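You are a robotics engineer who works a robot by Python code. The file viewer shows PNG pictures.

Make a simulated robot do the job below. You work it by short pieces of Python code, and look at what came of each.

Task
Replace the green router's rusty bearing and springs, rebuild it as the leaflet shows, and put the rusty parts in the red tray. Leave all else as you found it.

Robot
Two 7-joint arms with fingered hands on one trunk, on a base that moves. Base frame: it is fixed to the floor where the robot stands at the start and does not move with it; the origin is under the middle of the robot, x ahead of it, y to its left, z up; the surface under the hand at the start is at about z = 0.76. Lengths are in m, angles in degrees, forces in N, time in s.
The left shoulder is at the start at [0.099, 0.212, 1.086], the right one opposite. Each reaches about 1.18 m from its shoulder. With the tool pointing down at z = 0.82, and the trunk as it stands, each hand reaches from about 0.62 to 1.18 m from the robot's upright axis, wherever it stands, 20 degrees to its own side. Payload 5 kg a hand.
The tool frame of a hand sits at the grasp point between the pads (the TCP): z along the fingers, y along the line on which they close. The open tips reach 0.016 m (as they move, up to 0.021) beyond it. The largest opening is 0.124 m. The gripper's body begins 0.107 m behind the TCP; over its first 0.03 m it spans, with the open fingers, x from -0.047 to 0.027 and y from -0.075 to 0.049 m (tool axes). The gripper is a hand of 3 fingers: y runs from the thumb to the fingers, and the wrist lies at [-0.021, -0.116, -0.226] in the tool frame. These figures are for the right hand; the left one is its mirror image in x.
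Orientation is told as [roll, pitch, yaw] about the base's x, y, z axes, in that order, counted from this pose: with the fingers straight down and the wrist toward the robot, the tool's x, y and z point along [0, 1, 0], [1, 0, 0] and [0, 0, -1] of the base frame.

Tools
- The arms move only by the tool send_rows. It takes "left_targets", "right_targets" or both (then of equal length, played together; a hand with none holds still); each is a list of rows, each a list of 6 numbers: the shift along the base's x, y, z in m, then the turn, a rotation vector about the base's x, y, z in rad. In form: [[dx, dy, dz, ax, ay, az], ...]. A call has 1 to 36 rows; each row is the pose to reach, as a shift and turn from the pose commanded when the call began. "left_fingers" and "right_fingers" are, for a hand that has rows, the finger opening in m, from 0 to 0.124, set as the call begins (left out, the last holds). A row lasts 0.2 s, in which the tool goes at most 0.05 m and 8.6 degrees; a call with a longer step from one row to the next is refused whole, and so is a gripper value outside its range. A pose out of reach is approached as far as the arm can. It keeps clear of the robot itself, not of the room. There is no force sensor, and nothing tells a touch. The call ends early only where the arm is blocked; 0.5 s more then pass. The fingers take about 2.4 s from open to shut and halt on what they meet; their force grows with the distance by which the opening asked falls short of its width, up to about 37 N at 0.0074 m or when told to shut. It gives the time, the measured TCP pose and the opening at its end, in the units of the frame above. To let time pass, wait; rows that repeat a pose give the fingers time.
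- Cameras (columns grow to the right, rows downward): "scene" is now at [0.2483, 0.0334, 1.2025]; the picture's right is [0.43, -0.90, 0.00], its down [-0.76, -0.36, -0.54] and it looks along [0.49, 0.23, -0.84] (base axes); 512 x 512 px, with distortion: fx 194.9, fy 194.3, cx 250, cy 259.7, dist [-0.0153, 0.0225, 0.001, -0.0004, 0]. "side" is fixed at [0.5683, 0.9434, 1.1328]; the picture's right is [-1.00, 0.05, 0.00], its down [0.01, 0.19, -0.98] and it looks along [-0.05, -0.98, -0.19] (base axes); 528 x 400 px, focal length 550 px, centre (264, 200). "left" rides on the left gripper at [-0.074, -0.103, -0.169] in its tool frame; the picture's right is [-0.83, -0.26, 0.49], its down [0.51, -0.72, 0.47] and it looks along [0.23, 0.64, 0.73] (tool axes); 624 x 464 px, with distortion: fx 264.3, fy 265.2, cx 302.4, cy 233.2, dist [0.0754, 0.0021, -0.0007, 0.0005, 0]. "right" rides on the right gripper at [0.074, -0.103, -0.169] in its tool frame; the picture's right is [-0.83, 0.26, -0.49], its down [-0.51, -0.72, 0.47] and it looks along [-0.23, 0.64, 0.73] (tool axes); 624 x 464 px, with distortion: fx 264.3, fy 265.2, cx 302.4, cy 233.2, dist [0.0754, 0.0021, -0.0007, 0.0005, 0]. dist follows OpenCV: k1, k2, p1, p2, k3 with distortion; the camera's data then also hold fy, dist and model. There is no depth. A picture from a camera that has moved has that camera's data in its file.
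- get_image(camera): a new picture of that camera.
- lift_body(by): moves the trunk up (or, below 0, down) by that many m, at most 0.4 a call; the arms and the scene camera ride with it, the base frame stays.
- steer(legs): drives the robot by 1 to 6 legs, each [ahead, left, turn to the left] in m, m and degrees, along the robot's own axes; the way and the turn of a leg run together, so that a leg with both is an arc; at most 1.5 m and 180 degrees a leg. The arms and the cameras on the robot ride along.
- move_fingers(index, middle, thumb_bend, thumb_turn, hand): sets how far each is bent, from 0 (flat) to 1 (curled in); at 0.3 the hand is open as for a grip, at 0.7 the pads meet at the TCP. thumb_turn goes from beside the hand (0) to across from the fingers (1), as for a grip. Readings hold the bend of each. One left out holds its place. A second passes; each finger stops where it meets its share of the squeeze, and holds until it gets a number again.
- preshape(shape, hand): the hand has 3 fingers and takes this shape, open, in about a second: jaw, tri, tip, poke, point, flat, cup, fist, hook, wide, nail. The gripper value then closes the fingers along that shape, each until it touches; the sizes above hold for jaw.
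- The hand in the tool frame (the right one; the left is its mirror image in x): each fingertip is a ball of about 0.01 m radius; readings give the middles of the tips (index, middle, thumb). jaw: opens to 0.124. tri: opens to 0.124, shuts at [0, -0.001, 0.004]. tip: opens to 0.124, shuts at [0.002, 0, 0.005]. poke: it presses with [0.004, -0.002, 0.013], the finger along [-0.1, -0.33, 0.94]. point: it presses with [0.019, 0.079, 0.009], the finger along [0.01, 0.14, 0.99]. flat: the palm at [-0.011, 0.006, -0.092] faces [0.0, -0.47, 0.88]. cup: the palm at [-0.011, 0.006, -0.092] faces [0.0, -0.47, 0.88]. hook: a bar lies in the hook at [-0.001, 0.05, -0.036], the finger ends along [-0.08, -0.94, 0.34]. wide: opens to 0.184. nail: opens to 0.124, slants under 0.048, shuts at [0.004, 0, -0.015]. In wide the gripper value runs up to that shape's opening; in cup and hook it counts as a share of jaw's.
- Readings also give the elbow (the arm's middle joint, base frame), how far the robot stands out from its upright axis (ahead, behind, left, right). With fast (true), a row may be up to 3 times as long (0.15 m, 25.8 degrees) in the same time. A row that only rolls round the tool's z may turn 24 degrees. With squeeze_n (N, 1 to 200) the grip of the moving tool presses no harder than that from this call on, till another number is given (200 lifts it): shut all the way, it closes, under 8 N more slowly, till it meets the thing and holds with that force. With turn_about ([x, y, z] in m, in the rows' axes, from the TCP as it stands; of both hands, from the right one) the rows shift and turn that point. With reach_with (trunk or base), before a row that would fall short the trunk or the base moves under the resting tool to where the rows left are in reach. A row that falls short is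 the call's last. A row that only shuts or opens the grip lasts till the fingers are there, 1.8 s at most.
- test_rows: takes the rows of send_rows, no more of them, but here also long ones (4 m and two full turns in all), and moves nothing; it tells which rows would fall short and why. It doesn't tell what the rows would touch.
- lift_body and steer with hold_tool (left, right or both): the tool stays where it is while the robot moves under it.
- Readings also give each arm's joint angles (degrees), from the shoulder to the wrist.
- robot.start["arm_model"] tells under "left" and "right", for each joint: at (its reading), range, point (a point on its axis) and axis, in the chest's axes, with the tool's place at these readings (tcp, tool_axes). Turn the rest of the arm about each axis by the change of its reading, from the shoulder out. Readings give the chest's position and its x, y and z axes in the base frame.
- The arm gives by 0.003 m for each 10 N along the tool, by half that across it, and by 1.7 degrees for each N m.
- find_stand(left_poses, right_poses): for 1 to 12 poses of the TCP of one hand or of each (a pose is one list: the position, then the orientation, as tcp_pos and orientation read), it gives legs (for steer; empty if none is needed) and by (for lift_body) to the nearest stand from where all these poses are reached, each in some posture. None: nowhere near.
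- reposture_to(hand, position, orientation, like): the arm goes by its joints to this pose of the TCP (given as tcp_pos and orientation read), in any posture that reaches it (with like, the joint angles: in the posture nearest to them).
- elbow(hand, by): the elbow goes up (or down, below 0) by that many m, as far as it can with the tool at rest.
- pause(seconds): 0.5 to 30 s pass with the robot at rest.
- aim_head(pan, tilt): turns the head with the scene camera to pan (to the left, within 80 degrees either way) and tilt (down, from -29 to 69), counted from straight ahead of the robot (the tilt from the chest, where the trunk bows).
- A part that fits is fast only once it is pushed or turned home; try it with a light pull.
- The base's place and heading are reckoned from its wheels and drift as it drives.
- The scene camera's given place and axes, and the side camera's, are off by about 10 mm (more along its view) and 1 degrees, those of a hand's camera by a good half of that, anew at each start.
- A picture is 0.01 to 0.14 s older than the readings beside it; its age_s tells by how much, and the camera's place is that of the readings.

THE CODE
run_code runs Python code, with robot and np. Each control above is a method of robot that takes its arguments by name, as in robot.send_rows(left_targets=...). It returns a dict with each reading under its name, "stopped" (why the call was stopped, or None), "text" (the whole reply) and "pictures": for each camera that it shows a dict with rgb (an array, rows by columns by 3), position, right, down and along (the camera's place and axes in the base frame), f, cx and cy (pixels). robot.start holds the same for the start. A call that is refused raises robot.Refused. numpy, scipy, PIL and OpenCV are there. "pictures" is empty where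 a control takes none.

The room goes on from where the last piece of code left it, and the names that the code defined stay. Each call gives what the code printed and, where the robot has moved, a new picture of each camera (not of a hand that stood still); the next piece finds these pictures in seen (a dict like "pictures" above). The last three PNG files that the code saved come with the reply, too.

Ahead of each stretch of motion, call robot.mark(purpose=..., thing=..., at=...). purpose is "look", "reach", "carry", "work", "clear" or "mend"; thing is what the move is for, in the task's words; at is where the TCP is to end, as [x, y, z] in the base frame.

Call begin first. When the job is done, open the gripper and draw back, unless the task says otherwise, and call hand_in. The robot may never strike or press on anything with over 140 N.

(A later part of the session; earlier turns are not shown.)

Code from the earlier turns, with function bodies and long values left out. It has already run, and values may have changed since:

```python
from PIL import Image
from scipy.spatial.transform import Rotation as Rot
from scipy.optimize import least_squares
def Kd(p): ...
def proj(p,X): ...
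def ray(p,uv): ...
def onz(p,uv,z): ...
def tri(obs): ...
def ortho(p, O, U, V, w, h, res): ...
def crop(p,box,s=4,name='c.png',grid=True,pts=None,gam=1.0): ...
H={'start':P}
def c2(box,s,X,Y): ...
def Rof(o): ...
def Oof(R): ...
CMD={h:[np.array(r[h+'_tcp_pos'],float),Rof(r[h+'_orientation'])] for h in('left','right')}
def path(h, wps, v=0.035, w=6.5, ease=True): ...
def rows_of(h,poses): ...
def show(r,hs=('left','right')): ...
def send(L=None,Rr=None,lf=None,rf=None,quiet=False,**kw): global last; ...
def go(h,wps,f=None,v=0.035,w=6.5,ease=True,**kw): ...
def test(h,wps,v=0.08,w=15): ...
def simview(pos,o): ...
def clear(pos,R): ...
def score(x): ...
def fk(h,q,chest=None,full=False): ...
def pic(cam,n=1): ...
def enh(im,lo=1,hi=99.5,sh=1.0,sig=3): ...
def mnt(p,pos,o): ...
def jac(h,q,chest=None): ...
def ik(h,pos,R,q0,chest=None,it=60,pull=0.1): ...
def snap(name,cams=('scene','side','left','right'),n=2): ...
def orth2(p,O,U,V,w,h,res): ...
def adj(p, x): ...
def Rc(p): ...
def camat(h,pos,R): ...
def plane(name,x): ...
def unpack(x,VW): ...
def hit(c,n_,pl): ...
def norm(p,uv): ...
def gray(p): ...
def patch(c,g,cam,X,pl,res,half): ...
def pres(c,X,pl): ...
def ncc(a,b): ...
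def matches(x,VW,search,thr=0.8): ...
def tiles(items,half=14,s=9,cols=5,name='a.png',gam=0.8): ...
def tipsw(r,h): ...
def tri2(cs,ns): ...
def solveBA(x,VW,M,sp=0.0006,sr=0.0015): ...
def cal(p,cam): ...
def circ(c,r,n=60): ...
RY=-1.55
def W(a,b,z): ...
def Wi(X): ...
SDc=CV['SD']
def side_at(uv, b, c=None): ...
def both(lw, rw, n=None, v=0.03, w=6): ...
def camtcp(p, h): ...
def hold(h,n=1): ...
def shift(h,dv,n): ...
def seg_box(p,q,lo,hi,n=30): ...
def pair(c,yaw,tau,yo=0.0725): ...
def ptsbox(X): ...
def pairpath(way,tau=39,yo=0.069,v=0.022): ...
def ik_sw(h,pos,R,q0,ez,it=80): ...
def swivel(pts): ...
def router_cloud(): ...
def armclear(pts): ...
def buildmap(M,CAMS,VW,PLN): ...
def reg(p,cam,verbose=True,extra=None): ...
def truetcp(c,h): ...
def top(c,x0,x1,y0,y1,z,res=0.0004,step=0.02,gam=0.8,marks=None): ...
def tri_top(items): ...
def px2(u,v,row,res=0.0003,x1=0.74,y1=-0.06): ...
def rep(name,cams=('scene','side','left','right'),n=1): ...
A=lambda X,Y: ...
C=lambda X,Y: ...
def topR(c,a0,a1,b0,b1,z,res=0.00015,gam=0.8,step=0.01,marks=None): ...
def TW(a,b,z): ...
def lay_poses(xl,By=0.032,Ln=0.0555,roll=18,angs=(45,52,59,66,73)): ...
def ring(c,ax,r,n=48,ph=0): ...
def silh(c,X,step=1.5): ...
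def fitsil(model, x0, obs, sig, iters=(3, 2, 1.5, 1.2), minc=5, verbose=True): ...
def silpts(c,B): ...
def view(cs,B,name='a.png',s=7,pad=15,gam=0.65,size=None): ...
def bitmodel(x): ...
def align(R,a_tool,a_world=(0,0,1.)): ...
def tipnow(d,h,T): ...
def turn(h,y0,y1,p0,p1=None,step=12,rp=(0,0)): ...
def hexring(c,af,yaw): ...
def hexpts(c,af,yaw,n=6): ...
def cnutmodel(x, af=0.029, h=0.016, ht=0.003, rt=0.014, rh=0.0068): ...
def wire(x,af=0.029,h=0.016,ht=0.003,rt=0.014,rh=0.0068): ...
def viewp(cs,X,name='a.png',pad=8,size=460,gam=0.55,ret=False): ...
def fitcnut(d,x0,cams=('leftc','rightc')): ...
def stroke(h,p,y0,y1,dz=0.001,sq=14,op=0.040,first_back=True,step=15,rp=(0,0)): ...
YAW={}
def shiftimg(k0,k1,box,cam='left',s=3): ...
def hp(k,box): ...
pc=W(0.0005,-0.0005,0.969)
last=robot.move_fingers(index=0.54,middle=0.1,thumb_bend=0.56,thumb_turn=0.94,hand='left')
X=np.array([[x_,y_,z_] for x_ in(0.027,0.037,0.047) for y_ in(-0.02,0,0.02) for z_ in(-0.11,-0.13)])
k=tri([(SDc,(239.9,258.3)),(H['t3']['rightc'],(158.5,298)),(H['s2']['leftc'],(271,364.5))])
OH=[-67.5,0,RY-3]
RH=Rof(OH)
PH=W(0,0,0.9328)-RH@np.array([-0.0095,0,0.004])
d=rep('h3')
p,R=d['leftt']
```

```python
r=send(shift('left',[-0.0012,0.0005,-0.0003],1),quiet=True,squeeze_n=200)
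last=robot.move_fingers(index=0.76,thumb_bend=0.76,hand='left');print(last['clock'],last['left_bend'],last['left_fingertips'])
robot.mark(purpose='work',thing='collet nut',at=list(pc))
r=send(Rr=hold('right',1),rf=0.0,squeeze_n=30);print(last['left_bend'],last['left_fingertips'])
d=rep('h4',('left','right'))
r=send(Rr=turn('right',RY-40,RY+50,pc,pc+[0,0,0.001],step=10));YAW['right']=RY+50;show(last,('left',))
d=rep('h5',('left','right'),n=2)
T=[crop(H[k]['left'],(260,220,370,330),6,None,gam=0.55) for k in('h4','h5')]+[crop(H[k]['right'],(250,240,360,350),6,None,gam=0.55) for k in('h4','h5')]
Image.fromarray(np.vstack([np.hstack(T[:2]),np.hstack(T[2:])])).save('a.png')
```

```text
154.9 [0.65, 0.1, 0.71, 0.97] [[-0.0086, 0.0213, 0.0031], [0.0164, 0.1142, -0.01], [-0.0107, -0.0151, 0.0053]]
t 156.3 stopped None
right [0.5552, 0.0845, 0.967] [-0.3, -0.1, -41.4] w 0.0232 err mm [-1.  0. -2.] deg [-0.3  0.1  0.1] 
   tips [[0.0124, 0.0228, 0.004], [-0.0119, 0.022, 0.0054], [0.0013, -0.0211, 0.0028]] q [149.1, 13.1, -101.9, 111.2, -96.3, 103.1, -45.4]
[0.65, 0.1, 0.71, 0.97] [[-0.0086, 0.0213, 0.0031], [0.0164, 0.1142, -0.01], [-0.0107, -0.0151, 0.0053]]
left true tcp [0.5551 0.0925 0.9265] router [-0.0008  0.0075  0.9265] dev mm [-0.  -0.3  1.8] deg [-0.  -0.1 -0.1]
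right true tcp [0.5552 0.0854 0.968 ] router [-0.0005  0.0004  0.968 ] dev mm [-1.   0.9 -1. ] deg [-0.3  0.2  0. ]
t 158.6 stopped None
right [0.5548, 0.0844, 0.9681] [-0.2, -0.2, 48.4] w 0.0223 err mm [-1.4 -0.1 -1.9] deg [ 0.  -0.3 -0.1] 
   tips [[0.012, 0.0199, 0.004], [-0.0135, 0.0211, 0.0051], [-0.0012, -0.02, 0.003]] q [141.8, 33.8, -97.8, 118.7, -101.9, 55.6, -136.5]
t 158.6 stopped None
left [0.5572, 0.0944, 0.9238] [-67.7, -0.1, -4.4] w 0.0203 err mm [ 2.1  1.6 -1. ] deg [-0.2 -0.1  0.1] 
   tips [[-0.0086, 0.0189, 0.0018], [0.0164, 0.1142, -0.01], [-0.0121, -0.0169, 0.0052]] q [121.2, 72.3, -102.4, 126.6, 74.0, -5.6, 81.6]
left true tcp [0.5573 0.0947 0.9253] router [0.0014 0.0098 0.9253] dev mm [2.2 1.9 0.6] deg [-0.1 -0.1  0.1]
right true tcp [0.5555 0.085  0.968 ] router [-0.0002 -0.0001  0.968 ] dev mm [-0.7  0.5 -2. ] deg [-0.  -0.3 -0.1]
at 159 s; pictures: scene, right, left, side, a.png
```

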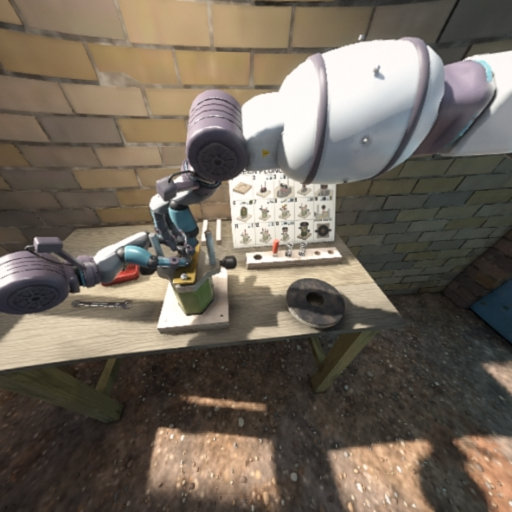

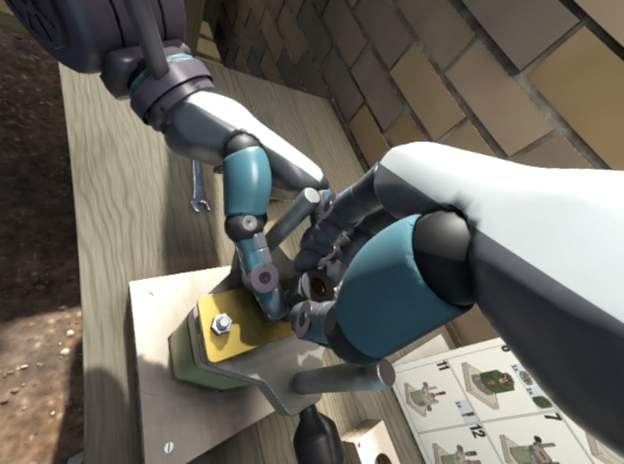

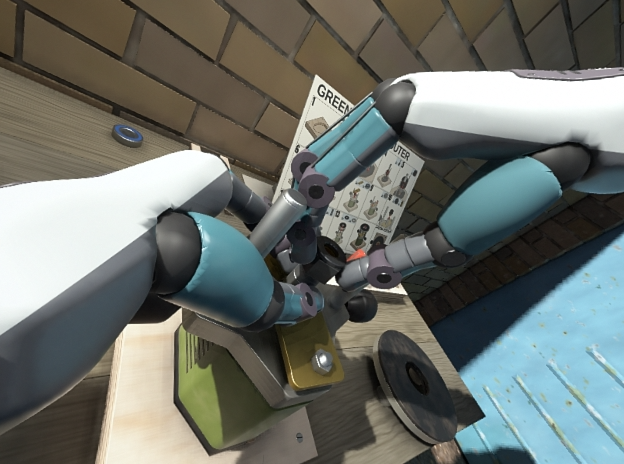

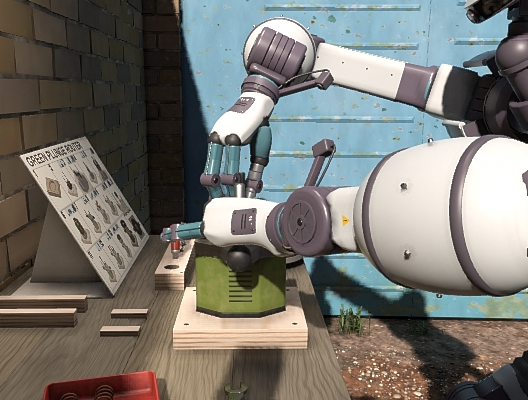

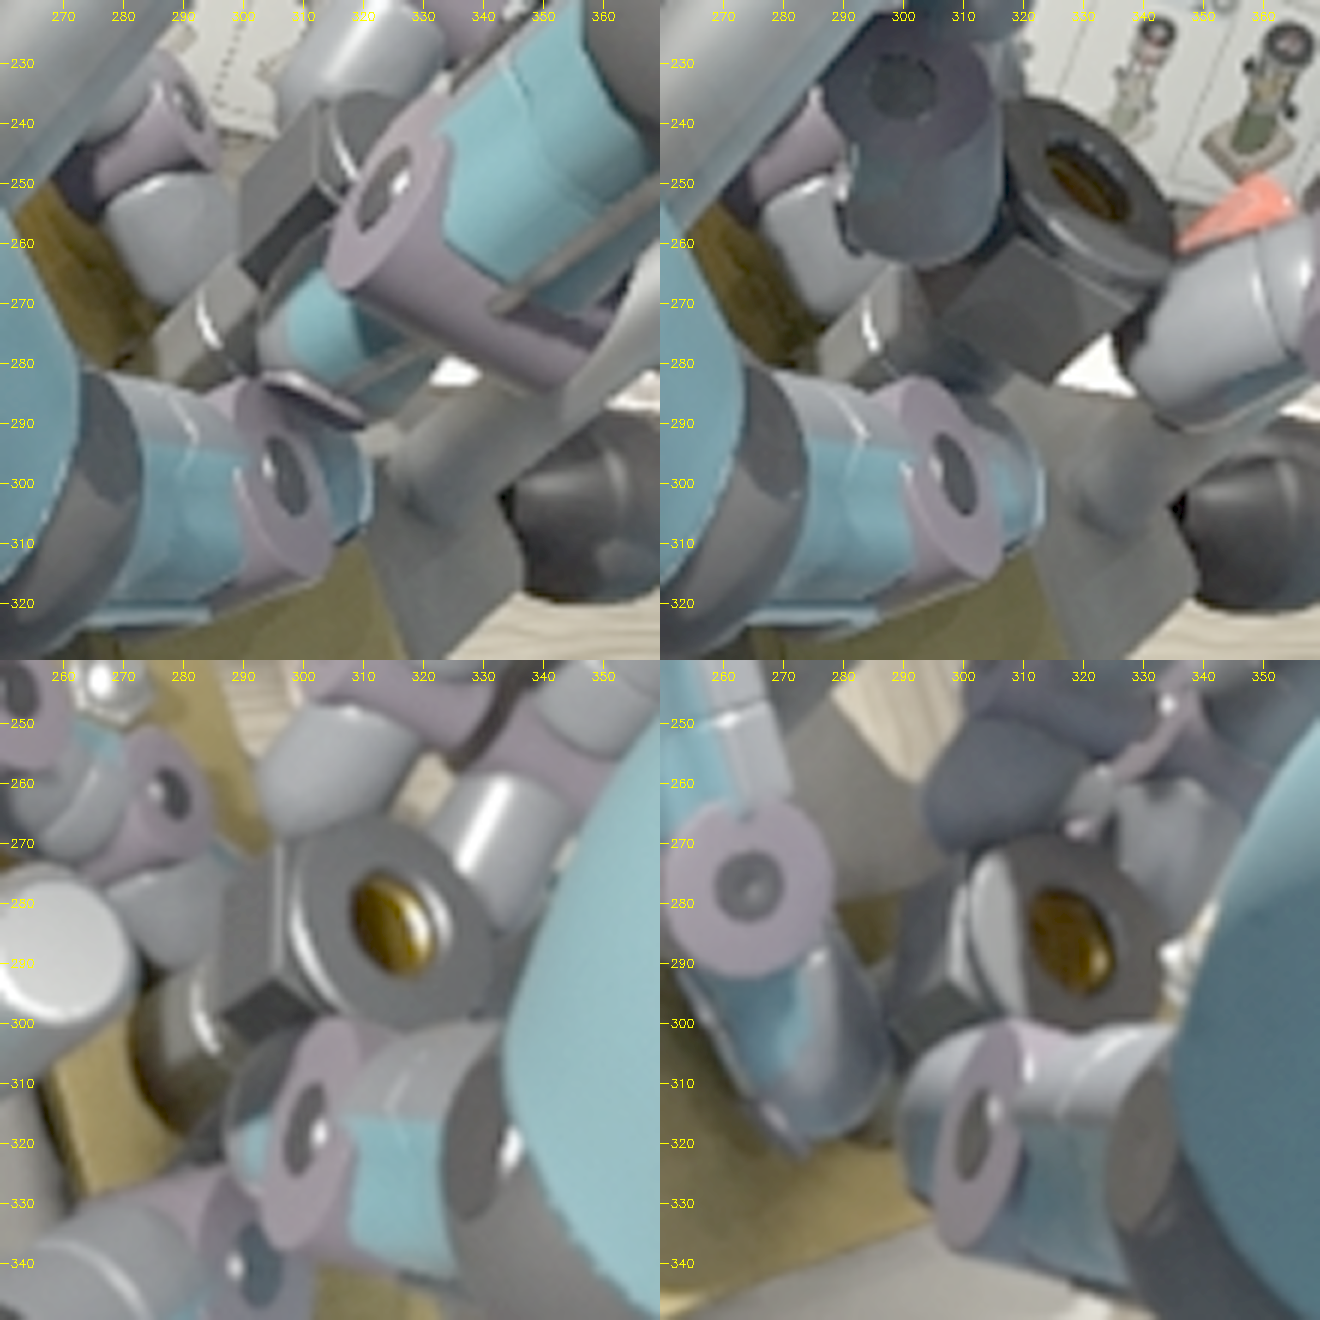

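```python
def fittop(d,z0=0.971,cams=('leftc','rightc'),xy=None):
    m=lambda x:[circ(x,0.0068,36),circ(x,0.0140,48)]
    x=fitsil(m,W(0,0,z0) if xy is None else np.r_[xy,z0],[(d[k],0,None) for k in cams]+[(d[k],1,None) for k in cams],[.002]*3,iters=(3,2,1.5,1.2),verbose=False)
    return x
X,e=tri([(d['leftc'],(330.6,249.6)),(d['rightc'],(317.6,286.4))]);print(Wi(X),e)
x_=fittop(d,X[2],xy=X[:2]);print(Wi(x_))
viewp([d['leftc'],d['rightc']],np.vstack([circ(x_,0.0068,24),circ(x_,0.014,36),circ(W(0,0,0.937),0.0105,30)]),size=640)
```

```text
[0.0032 0.0012 0.9713] [array([-0. ,  0.5]), array([ 0.5, -0.3])]
[0.0027 0.0015 0.972 ]
at 159 s; pictures: a.png
```

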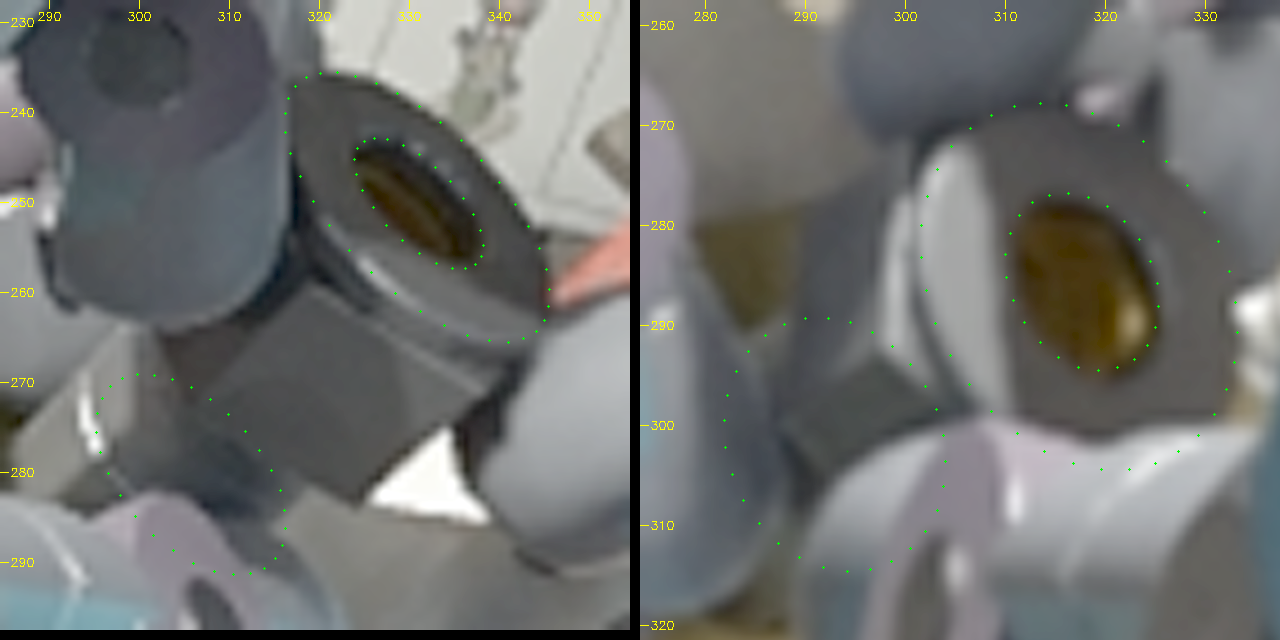

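```python
xt=x_
def cyc(name,p,y0,y1,dz,sq=30,op=0.038):
    global xt
    send(Rr=hold('right',1),rf=op,quiet=True)
    stroke('right',p,y0,y1,dz=dz,sq=sq,step=15)
    d=snap(name,('left','right'),1)
    for h in('left','right'): d[h+'c']=reg(d[h],h,False);d[h+'t']=truetcp(d[h+'c'],h)
    xt=fittop(d,xt[2]+dz*0.5,xy=xt[:2]);print(name,'top',Wi(xt),'left tips',last['left_fingertips'],last['left_tcp_pos'])
    return d
for i in range(2):
    d=cyc('h%d'%(6+i),pc+[0,0,0.0005*(i+1)],RY-40,RY+50,0.001)
Image.fromarray(np.vstack([viewp([H[k]['leftc'],H[k]['rightc']],np.vstack([circ(xt,0.0068,24),circ(xt,0.014,36),circ(W(0,0,0.937),0.0105,30)]),size=560,ret=True) for k in('h6','h7')])).save('a.png')
```

```text
stroke t 165.0 w 0.0269 0.0228 err [ 1.9 -1.9 -1.2] [-0.3, -0.1, 48.6] [[0.0133, 0.0232, 0.0052], [-0.0127, 0.0213, 0.0035], [-0.0018, -0.0188, 0.0031]]
h6 top [0.0026 0.0022 0.9725] left tips [[-0.0086, 0.0184, 0.0017], [0.0164, 0.1142, -0.01], [-0.0123, -0.0151, 0.0052]] [0.5555, 0.0956, 0.9252]
stroke t 171.4 w 0.0279 0.0246 err [-0.5 -1.5 -1.1] [-0.3, 0.0, 48.0] [[0.0118, 0.0217, 0.0037], [-0.0131, 0.0229, 0.0051], [0.0003, -0.0194, 0.0028]]
h7 top [0.003  0.0009 0.9733] left tips [[-0.0088, 0.02, 0.0015], [0.0164, 0.1142, -0.01], [-0.0123, -0.0151, 0.0052]] [0.5563, 0.0934, 0.9255]
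at 171 s; pictures: scene, side, a.png
```

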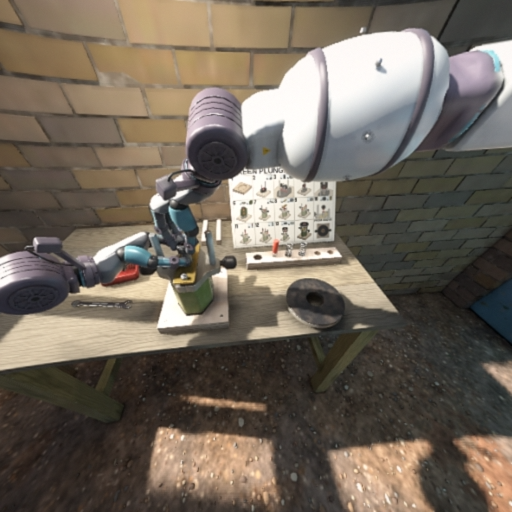

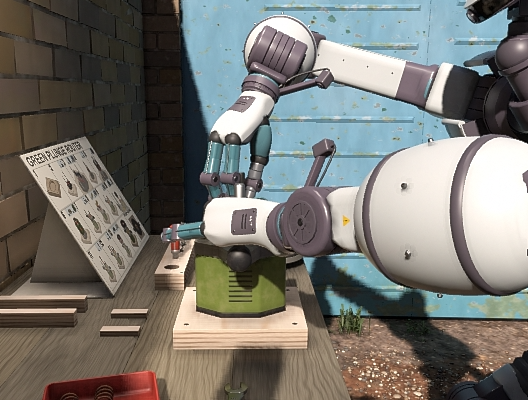

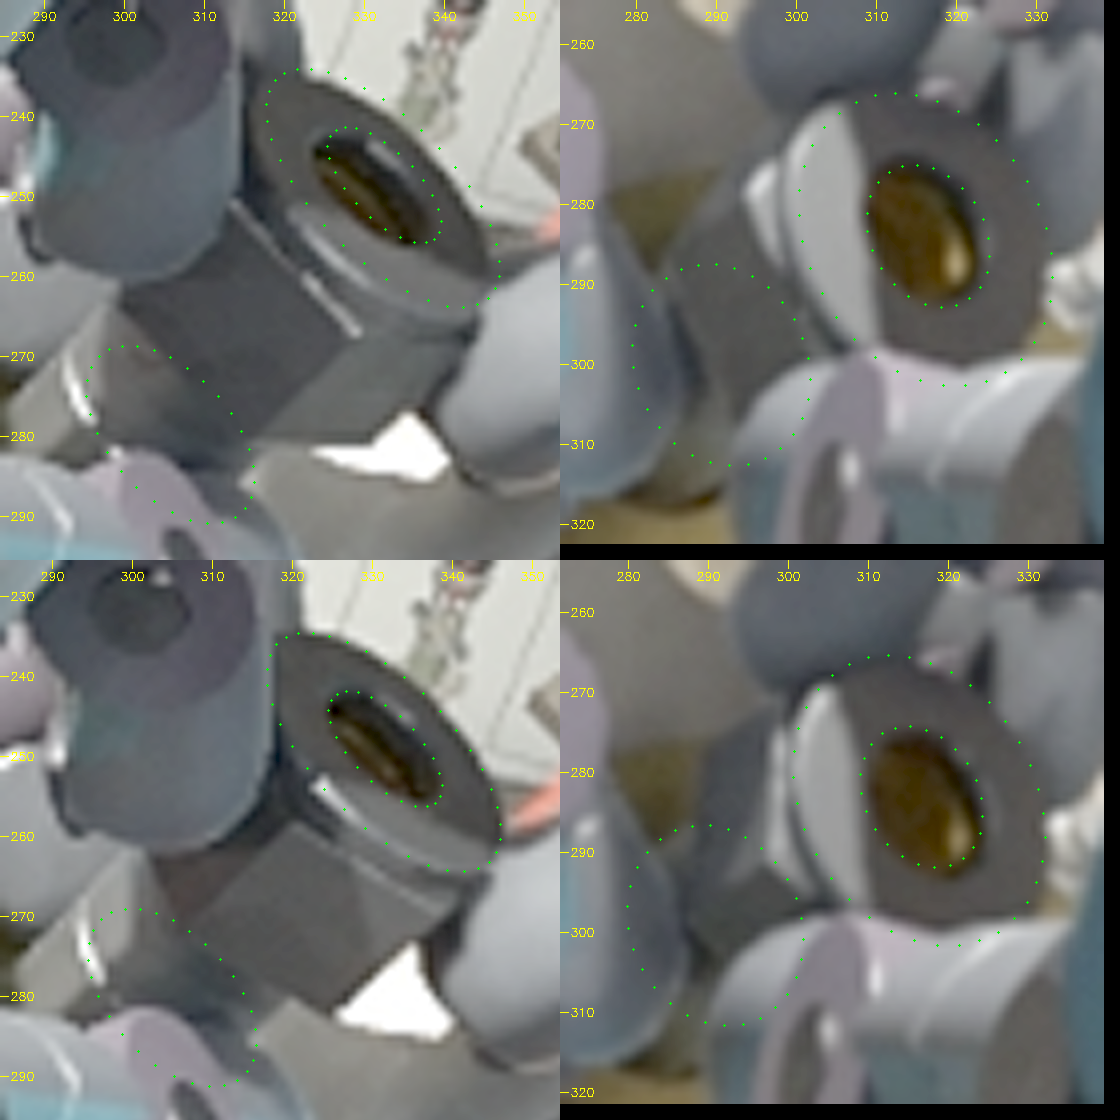

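```python
r=send(shift('left',[-0.0015,-0.0003,0],1),quiet=True)
NST=3
def run_cnut(n):
    global NST,d
    for i in range(n):
        z0=xt[2];p=W(0.0018,0.0003,z0-0.0025)
        d=cyc('k%d'%NST,p,RY-40,RY+50,0.003,sq=25);NST+=1
        if xt[2]-z0>0.0017: print('jump');break
run_cnut(4)
viewp([d['leftc'],d['rightc']],np.vstack([circ(xt,0.0068,24),circ(xt,0.014,36),circ(W(0,0,0.937),0.0105,30)]),size=560)
```

```text
stroke t 178.2 w 0.0267 0.0205 err [-1.4 -0.4 -2.7] [-0.2, -0.2, 48.8] [[0.012, 0.0169, 0.0056], [-0.0128, 0.0202, 0.0035], [-0.002, -0.0192, 0.0017]]
k3 top [0.0031 0.0004 0.9739] left tips [[-0.0088, 0.02, 0.0015], [0.0164, 0.1142, -0.01], [-0.0117, -0.0136, 0.0056]] [0.5557, 0.0945, 0.926]
stroke t 185.0 w 0.0241 0.0202 err [-2.2 -1.4 -1.5] [-0.4, 0.3, 48.6] [[0.0126, 0.0139, 0.0026], [-0.014, 0.0199, 0.004], [0.0021, -0.0162, 0.0027]]
k4 top [ 0.0034 -0.0008  0.974 ] left tips [[-0.0093, 0.0211, 0.0017], [0.0164, 0.1142, -0.01], [-0.0117, -0.0136, 0.0056]] [0.5558, 0.0943, 0.9252]
stroke t 192.1 w 0.0263 0.0236 err [-1.6 -0.6 -5.2] [-0.1, 0.4, 48.3] [[0.0119, 0.0227, 0.0039], [-0.0138, 0.0214, 0.0039], [-0.0002, -0.0197, 0.0033]]
k5 top [0.0037 0.0005 0.9737] left tips [[-0.0093, 0.0211, 0.0017], [0.0164, 0.1142, -0.01], [-0.0117, -0.0136, 0.0056]] [0.5547, 0.0962, 0.9251]
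stroke t 198.7 w 0.0262 0.0187 err [-2.  -1.1 -2. ] [-0.3, 0.2, 48.4] [[0.0121, 0.0137, 0.0045], [-0.0122, 0.0196, 0.0041], [0.0013, -0.0172, 0.0032]]
k6 top [ 0.0043 -0.0008  0.9741] left tips [[-0.0093, 0.0211, 0.0017], [0.0164, 0.1142, -0.01], [-0.0117, -0.0136, 0.0056]] [0.5555, 0.0952, 0.9254]
at 199 s; pictures: scene, right, side, a.png
```

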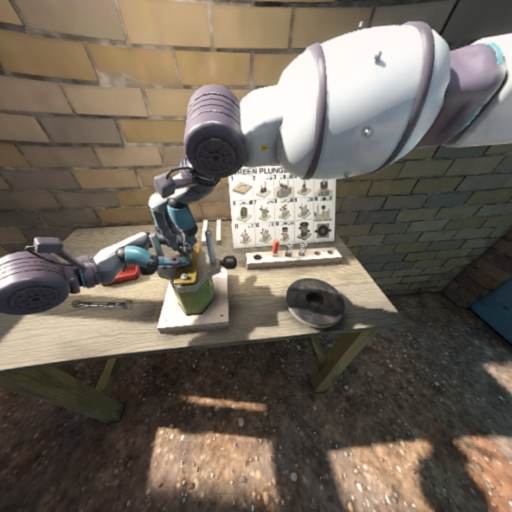

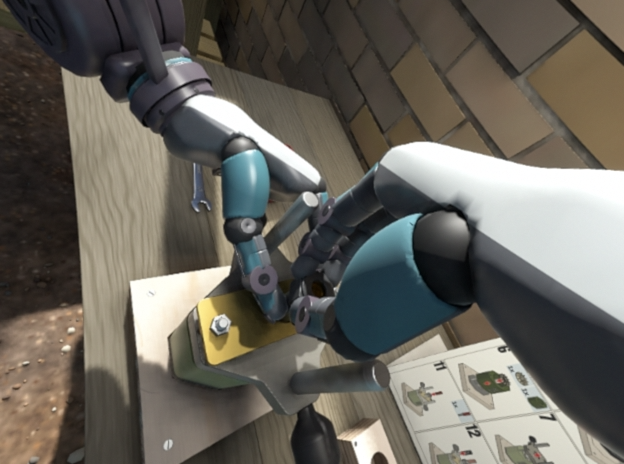

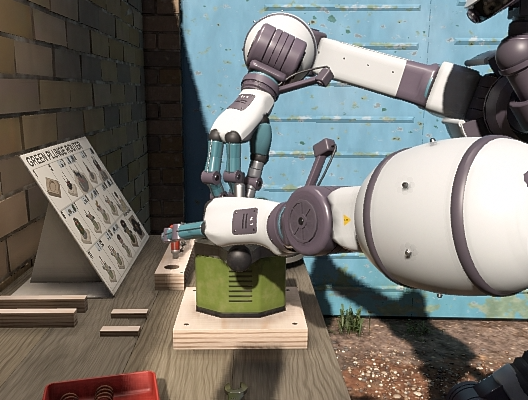

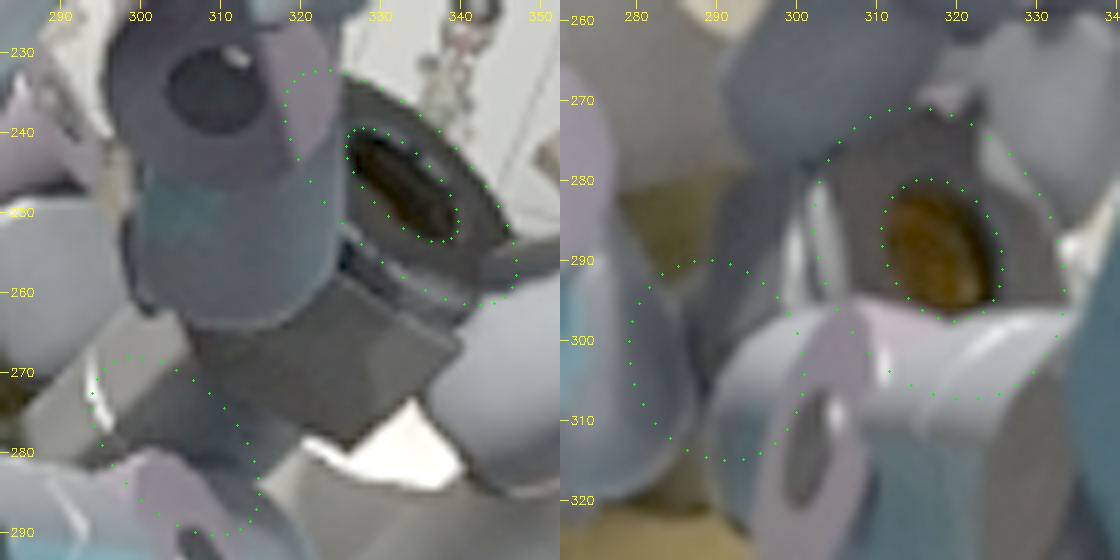

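```python
send(Rr=hold('right',1),rf=0.042,quiet=True)
r=send(Rr=turn('right',RY+50,RY+10,CMD['right'][0],W(0.001,0,0.971),step=8));YAW['right']=RY+10
d=rep('k7',n=3)
xt=fittop(d,0.974,xy=W(0.002,0,0)[:2]);print(Wi(xt))
a=viewp([d['leftc'],d['rightc']],np.vstack([circ(xt,0.0068,24),circ(xt,0.014,36),circ(W(0,0,0.937),0.0105,30),circ(W(0,0,0.921),0.013,30)]),size=660,ret=True)
b=viewp([d['leftc'],d['rightc']],np.array([W(0,0,0.921),W(0,0,0.975)]),size=660,pad=22,ret=True)
Image.fromarray(np.vstack([a,b])).save('a.png');print(last['left_fingertips'],last['left_bend'])
```

```text
t 201.7 stopped None
right [0.5557, 0.0857, 0.9707] [0.0, -0.1, 8.3] w 0.0423 err mm [-1.   0.7 -0.3] deg [ 0.  -0.1 -0.1] 
   tips [[0.0117, 0.0302, 0.0049], [-0.0134, 0.0311, 0.0048], [0.0005, -0.032, 0.0035]] q [147.8, 25.7, -101.4, 121.0, -110.9, 76.9, -88.6]
left true tcp [0.555  0.0933 0.9257] router [-0.0009  0.0082  0.9257] dev mm [1.4 0.7 1. ] deg [-0.2 -0.   0. ]
right true tcp [0.5555 0.0854 0.9712] router [-0.0002  0.0004  0.9712] dev mm [-1.2  0.5  0.2] deg [-0.1 -0.1  0. ]
[ 0.0028 -0.003   0.9741]
[[-0.0093, 0.0211, 0.0017], [0.0164, 0.1142, -0.01], [-0.0128, -0.0142, 0.0058]] [0.65, 0.1, 0.73, 0.96]
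at 202 s; pictures: scene, right, side, a.png
```

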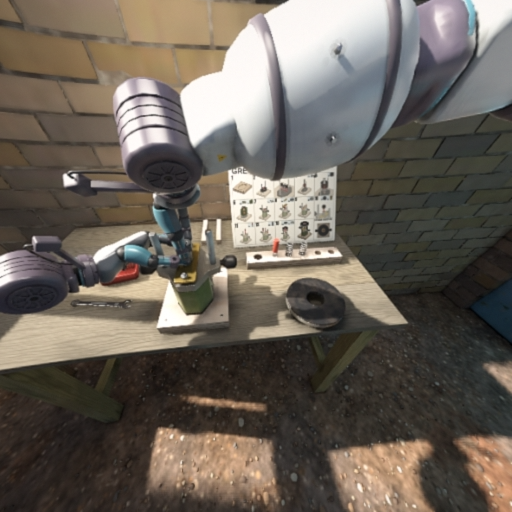

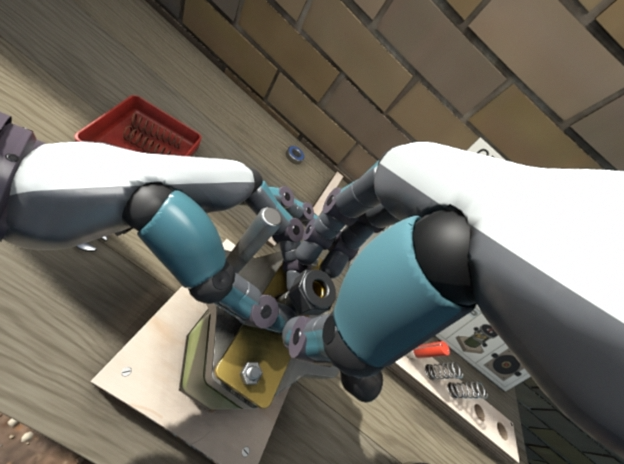

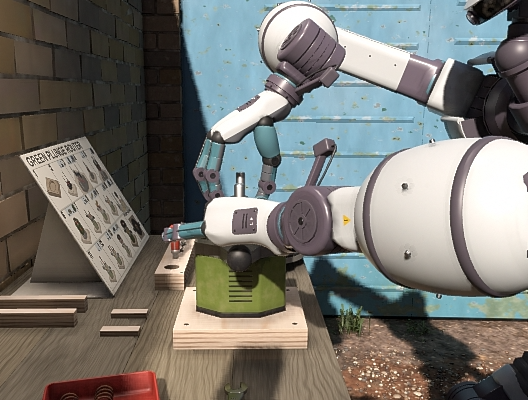

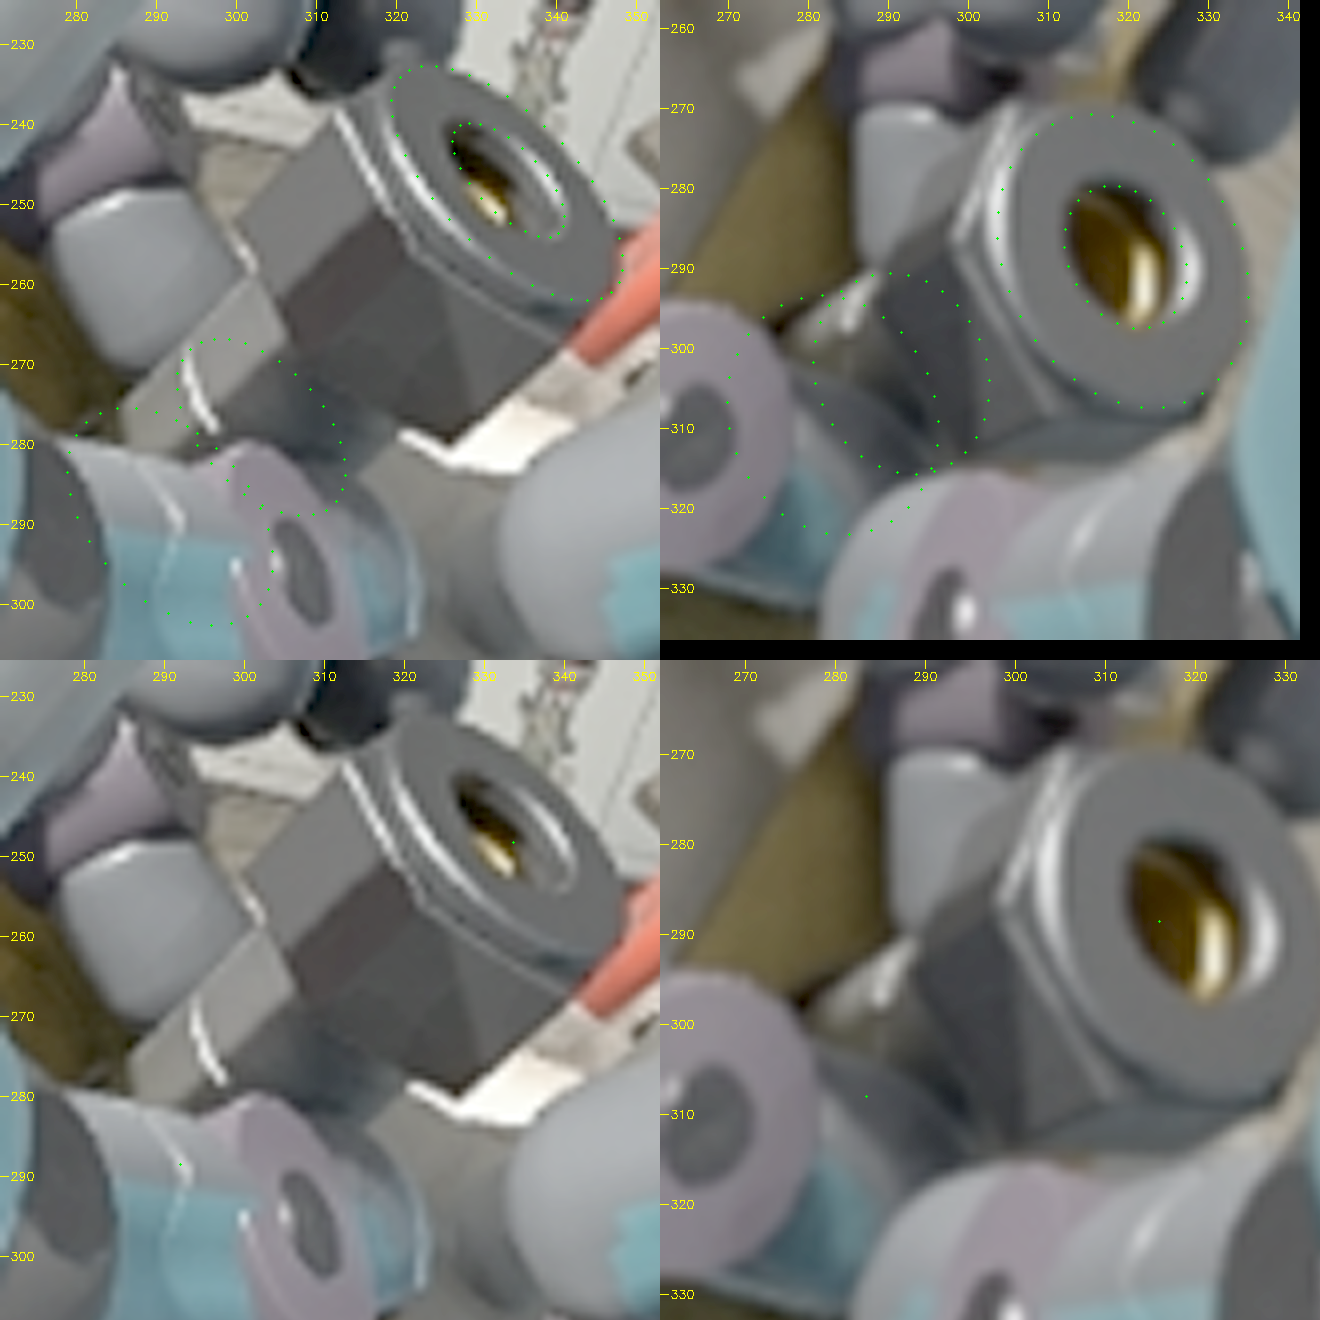

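```python
def fitpts(model,x0,obs,sig):
    # obs: (camera, uv, indices of the model's points that it may be)
    def f(x):
        X=model(x);o=[]
        for c,uv,idx in obs:
            m=proj(c,X[idx]);k=np.linalg.norm(m-uv,axis=1).argmin();o.append((m[k]-uv)/0.5)
        return np.concatenate(o+[(x-x0)/sig])
    s=least_squares(f,x0,x_scale=sig,loss='soft_l1');return s.x,s.cost,s.fun[:-len(x0)]*0.5
def cn_pts(x):
    R=Rot.from_rotvec([x[3],x[4],0]).as_matrix()
    return x[:3]+np.vstack([hexring([0,0,0],0.029,x[5]),hexring([0,0,0.016],0.029,x[5]),[[0,0,0.019]]])@R.T
bot=list(range(6));tp=list(range(6,12));cl,cr=d['leftc'],d['rightc']
obs=[(cl,(299.7,251.5),bot),(cl,(307,269),bot),(cl,(326.5,279.5),bot),(cl,(312,237.5),tp),(cl,(321.3,256),tp),(cl,(341,268.5),tp),(cr,(289.3,290.3),bot),(cr,(298,286.3),tp),(cr,(305,269.5),tp),(cr,(311.5,308.5),tp),(cl,proj(cl,xt)[0],[12]),(cr,proj(cr,xt)[0],[12])]
res=sorted([fitpts(cn_pts,np.r_[xt-[0,0,0.019],0,0,y_],obs,np.array([.005]*3+[.2,.2,30])) for y_ in(0,15,30,45)],key=lambda t:t[1])
xc=res[0][0];print(Wi(xc[:3]),np.degrees(xc[3:5]),xc[5]-RY,res[0][2].round(1))
viewp([cl,cr],wire(xc),size=660)
```

```text
[ 0.0039 -0.0031  0.9543] [-0.7773 -0.5007] 3.4480087755271596 [ 0.7 -0.4  1.2  0.1 -0.4  0.   0.8  0.4  0.2 -0.  -1.2 -1.3 -0.8  3.6  0.2  1.   1.1  0.5 -1.5 -0.7 -1.2 -0.4 -0.3 -0.8]
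at 202 s; pictures: a.png
```

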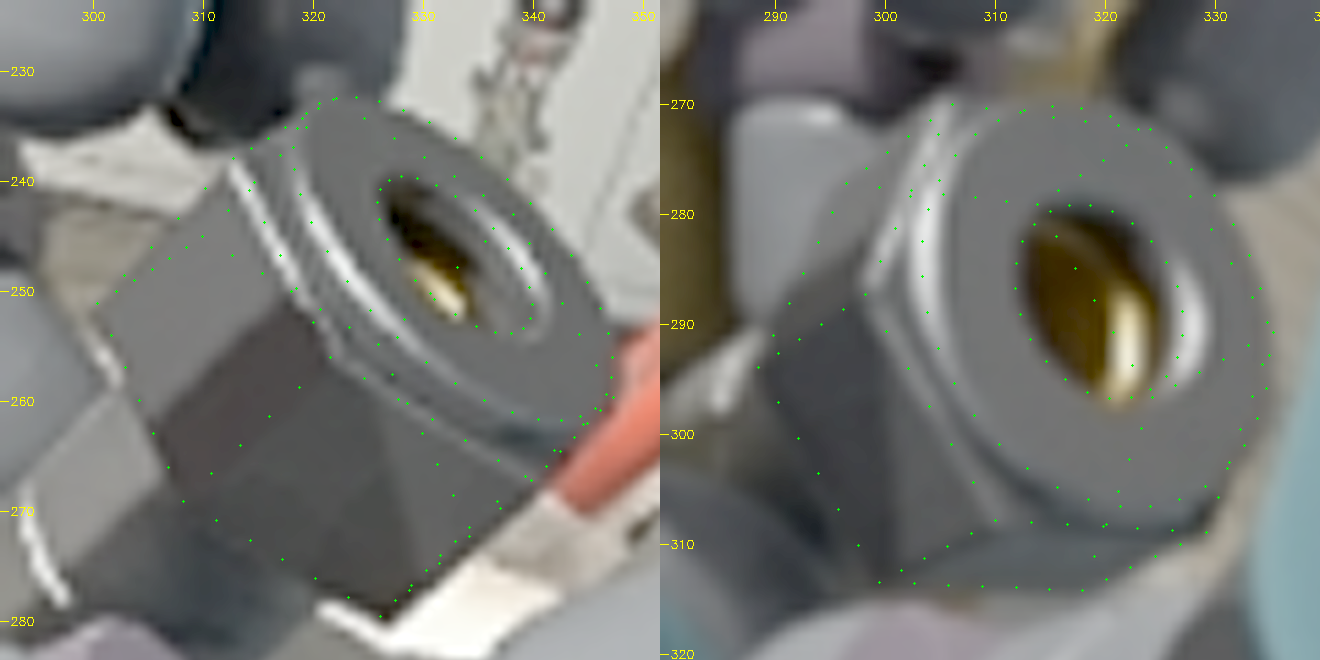

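```python
a=shift('left',[-0.0022,0.0012,0],3)
pk=W(0.0015,-0.0012,0.9705)
b=turn('right',RY+10,RY-27,CMD['right'][0],pk,step=8);YAW['right']=RY-27
r=send(a,b,quiet=True)
d=rep('k8',('left','right'));xt=fittop(d,0.974,xy=W(0.001,-0.001,0)[:2]);print('top',Wi(xt))
dv=np.r_[xt[:2],xt[2]-0.0045]-d['rightt'][0];print(dv)
if np.linalg.norm(dv)>0.001: r=send(Rr=shift('right',dv,1),quiet=True)
r=send(Rr=hold('right',1),rf=0.0,squeeze_n=8)
r=send(Rr=shift('right',[0,0,0.003],3))
d=rep('k9',('left','right'),n=2);x2=fittop(d,xt[2]+0.001,xy=xt[:2]);print('top',Wi(x2))
viewp([d['leftc'],d['rightc']],np.vstack([circ(x2,0.0068,24),circ(x2,0.014,36),circ(W(0,0,0.937),0.0105,30)]),size=560)
```

```text
left true tcp [0.5539 0.0945 0.9252] router [-0.0021  0.0095  0.9252] dev mm [2.5 0.8 0.5] deg [-0.1 -0.  -0. ]
right true tcp [0.5559 0.084  0.9711] router [ 0.0002 -0.001   0.9711] dev mm [-1.3  0.3  0.6] deg [ 0.1  0.3 -0.3]
top [ 0.0007 -0.0002  0.9748]
[ 0.0005  0.0007 -0.0008]
t 204.9 stopped None
right [0.5563, 0.085, 0.9685] [-0.2, 0.2, -28.7] w 0.0255 err mm [-1.3  0.5 -1.2] deg [-0.1  0.3 -0.1] 
   tips [[0.0135, 0.0223, 0.0041], [-0.0124, 0.0225, 0.0046], [0.0002, -0.0236, 0.0042]] q [148.7, 16.0, -102.6, 114.6, -101.7, 96.7, -55.6]
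t 206.0 stopped None
right [0.5573, 0.0851, 0.9716] [-0.3, 0.2, -28.7] w 0.0225 err mm [-0.3  0.6 -1.1] deg [-0.2  0.3 -0.1] 
   tips [[0.013, 0.0207, 0.0042], [-0.0124, 0.0225, 0.0046], [-0.0002, -0.0233, 0.0045]] q [148.7, 15.9, -102.5, 114.4, -101.7, 96.7, -55.9]
left true tcp [0.5544 0.095  0.9252] router [-0.0015  0.0099  0.9252] dev mm [3.  1.3 0.5] deg [-0.2 -0.   0. ]
right true tcp [0.5575 0.0857 0.9713] router [0.0017 0.0008 0.9713] dev mm [-0.2  1.2 -1.4] deg [-0.1  0.3 -0.2]
top [ 0.0022 -0.0004  0.9741]
at 206 s; pictures: scene, right, side, a.png
```

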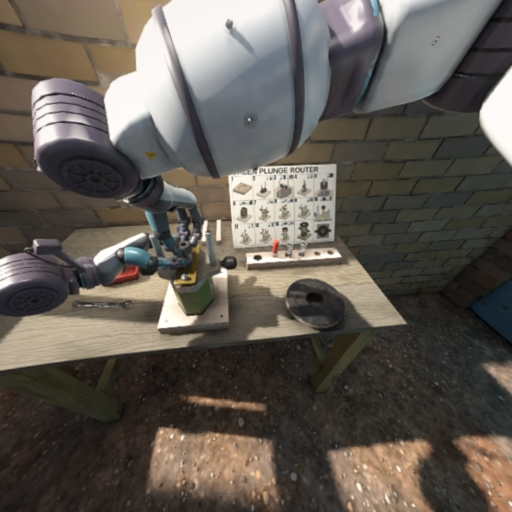

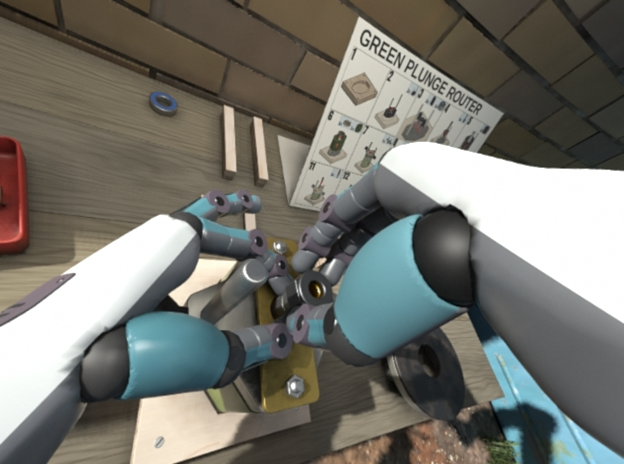

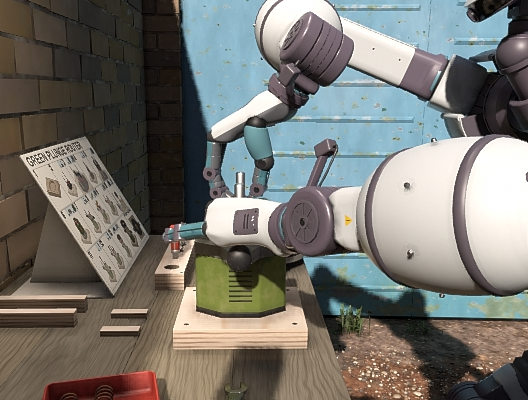

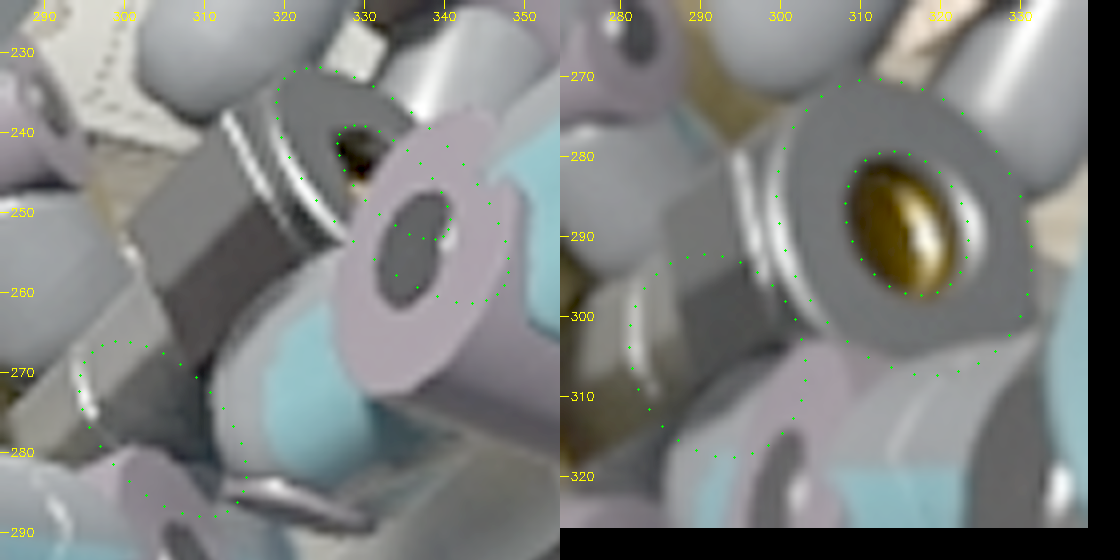

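```python
last=robot.move_fingers(index=0.85,thumb_bend=0.76,hand='left');print(last['left_bend'],last['left_fingertips'])
xt=x2
def run_cnut(n,dz=0.001,low=0.0055):
    global NST,d
    for i in range(n):
        z0=xt[2];p=W(0.002,-0.0005,z0-low)
        d=cyc('k%d'%(NST+10),p,RY-40,RY+50,dz,sq=25);NST+=1
        if xt[2]-z0>0.0017: print('jump');break
run_cnut(2)
viewp([d['leftc'],d['rightc']],np.vstack([circ(xt,0.0068,24),circ(xt,0.014,36),circ(W(0,0,0.937),0.0105,30)]),size=560)
```

```text
[0.62, 0.1, 0.77, 0.98] [[-0.0097, 0.0234, 0.0039], [0.0164, 0.1142, -0.01], [-0.0103, -0.0108, 0.005]]
Traceback (most recent call last):
  File "code75", line 6, in cyc
    stroke('right',p,y0,y1,dz=dz,sq=sq,step=15)
    ~~~~~~^^^^^^^^^^^^^^^^^^^^^^^^^^^^^^^^^^^^^
  File "code59", line 5, in stroke
    if abs(cur-y0)>0.5 or np.linalg.norm(CMD[h][0]-p)>0.0005: S(turn(h,cur,y0 if abs(cur-y0)>0.5 else y0+0.01,CMD[h][0],p,step=7.5 if np.linalg.norm(CMD[h][0]-p)>1e-6 and False else step,rp=rp))
                                                              ~^^^^^^^^^^^^^^^^^^^^^^^^^^^^^^^^^^^^^^^^^^^^^^^^^^^^^^^^^^^^^^^^^^^^^^^^^^^^^^^^^^^^^^^^^^^^^^^^^^^^^^^^^^^^^^^^^^^^^^^^^^^^^^^^^^^
  File "code59", line 3, in <lambda>
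    S=(lambda ps,f=None,**k:send(L=ps,lf=f,quiet=True,**k)) if h=='left' else (lambda ps,f=None,**k:send(Rr=ps,rf=f,quiet=True,**k))
                                                                                                    ~~~~^^^^^^^^^^^^^^^^^^^^^^^^^^^
  File "code5", line 61, in send
    r=robot.send_rows(**a);last=r
Refused: row 1 steps farther than a row can; nothing moved
at 208 s; pictures: scene, right, side
```

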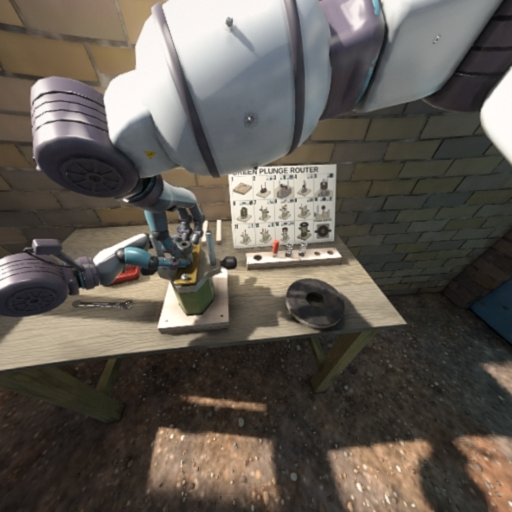

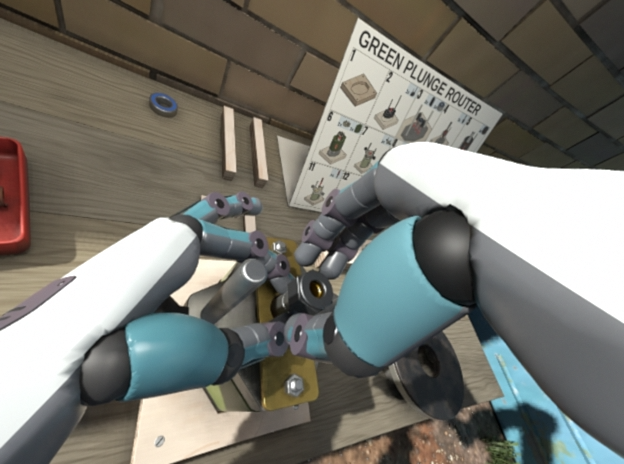

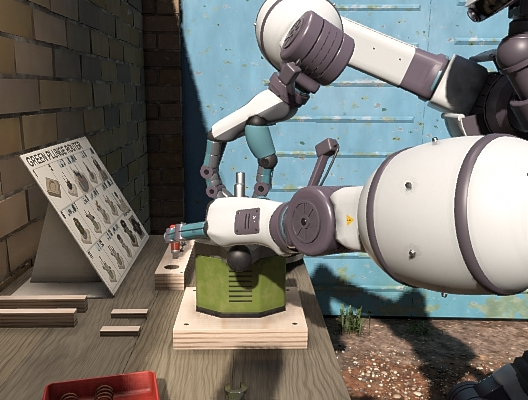

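```python
_turn=turn
def turn(h,y0,y1,p0,p1=None,step=12,rp=(0,0)):
    p1=p0 if p1 is None else p1
    n=max(1,int(np.ceil(abs(y1-y0)/step)))
    if np.linalg.norm(np.array(p1)-p0)/n>0.0007: step=min(step,8)
    return _turn(h,y0,y1,p0,p1,step,rp)
def cyc(name,p,y0,y1,dz,sq=30,op=0.038):
    global xt
    if last['right_gripper_width']<op-0.005: send(Rr=hold('right',1),rf=op,quiet=True)
    stroke('right',p,y0,y1,dz=dz,sq=sq,step=15)
    d=snap(name,('left','right'),1)
    for h in('left','right'): d[h+'c']=reg(d[h],h,False);d[h+'t']=truetcp(d[h+'c'],h)
    xt=fittop(d,xt[2]+dz*0.5,xy=xt[:2]);print(name,'top',Wi(xt),'left tips',last['left_fingertips'],last['left_tcp_pos'])
    return d
run_cnut(2)
viewp([d['leftc'],d['rightc']],np.vstack([circ(xt,0.0068,24),circ(xt,0.014,36),circ(W(0,0,0.937),0.0105,30)]),size=560)
```

```text
stroke t 213.3 w 0.0228 0.0217 err [-0.6 -0.6 -2.4] [-0.4, 0.0, 48.6] [[0.0134, 0.021, 0.0048], [-0.0124, 0.0207, 0.0045], [-0.0009, -0.0205, 0.0037]]
k17 top [0.0023 0.     0.975 ] left tips [[-0.0098, 0.0241, 0.0036], [0.0164, 0.1142, -0.01], [-0.0103, -0.0108, 0.005]] [0.5532, 0.0968, 0.9248]
stroke t 220.3 w 0.0272 0.0239 err [-1.3 -1.  -2.2] [-0.6, 0.0, 48.6] [[0.0128, 0.0193, 0.0033], [-0.0128, 0.0212, 0.0036], [-0.0003, -0.0207, 0.0029]]
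k18 top [ 0.0029 -0.0008  0.975 ] left tips [[-0.0098, 0.0241, 0.0036], [0.0164, 0.1142, -0.01], [-0.0092, -0.01, 0.0051]] [0.5522, 0.0969, 0.9267]
at 220 s; pictures: scene, right, side, a.png
```

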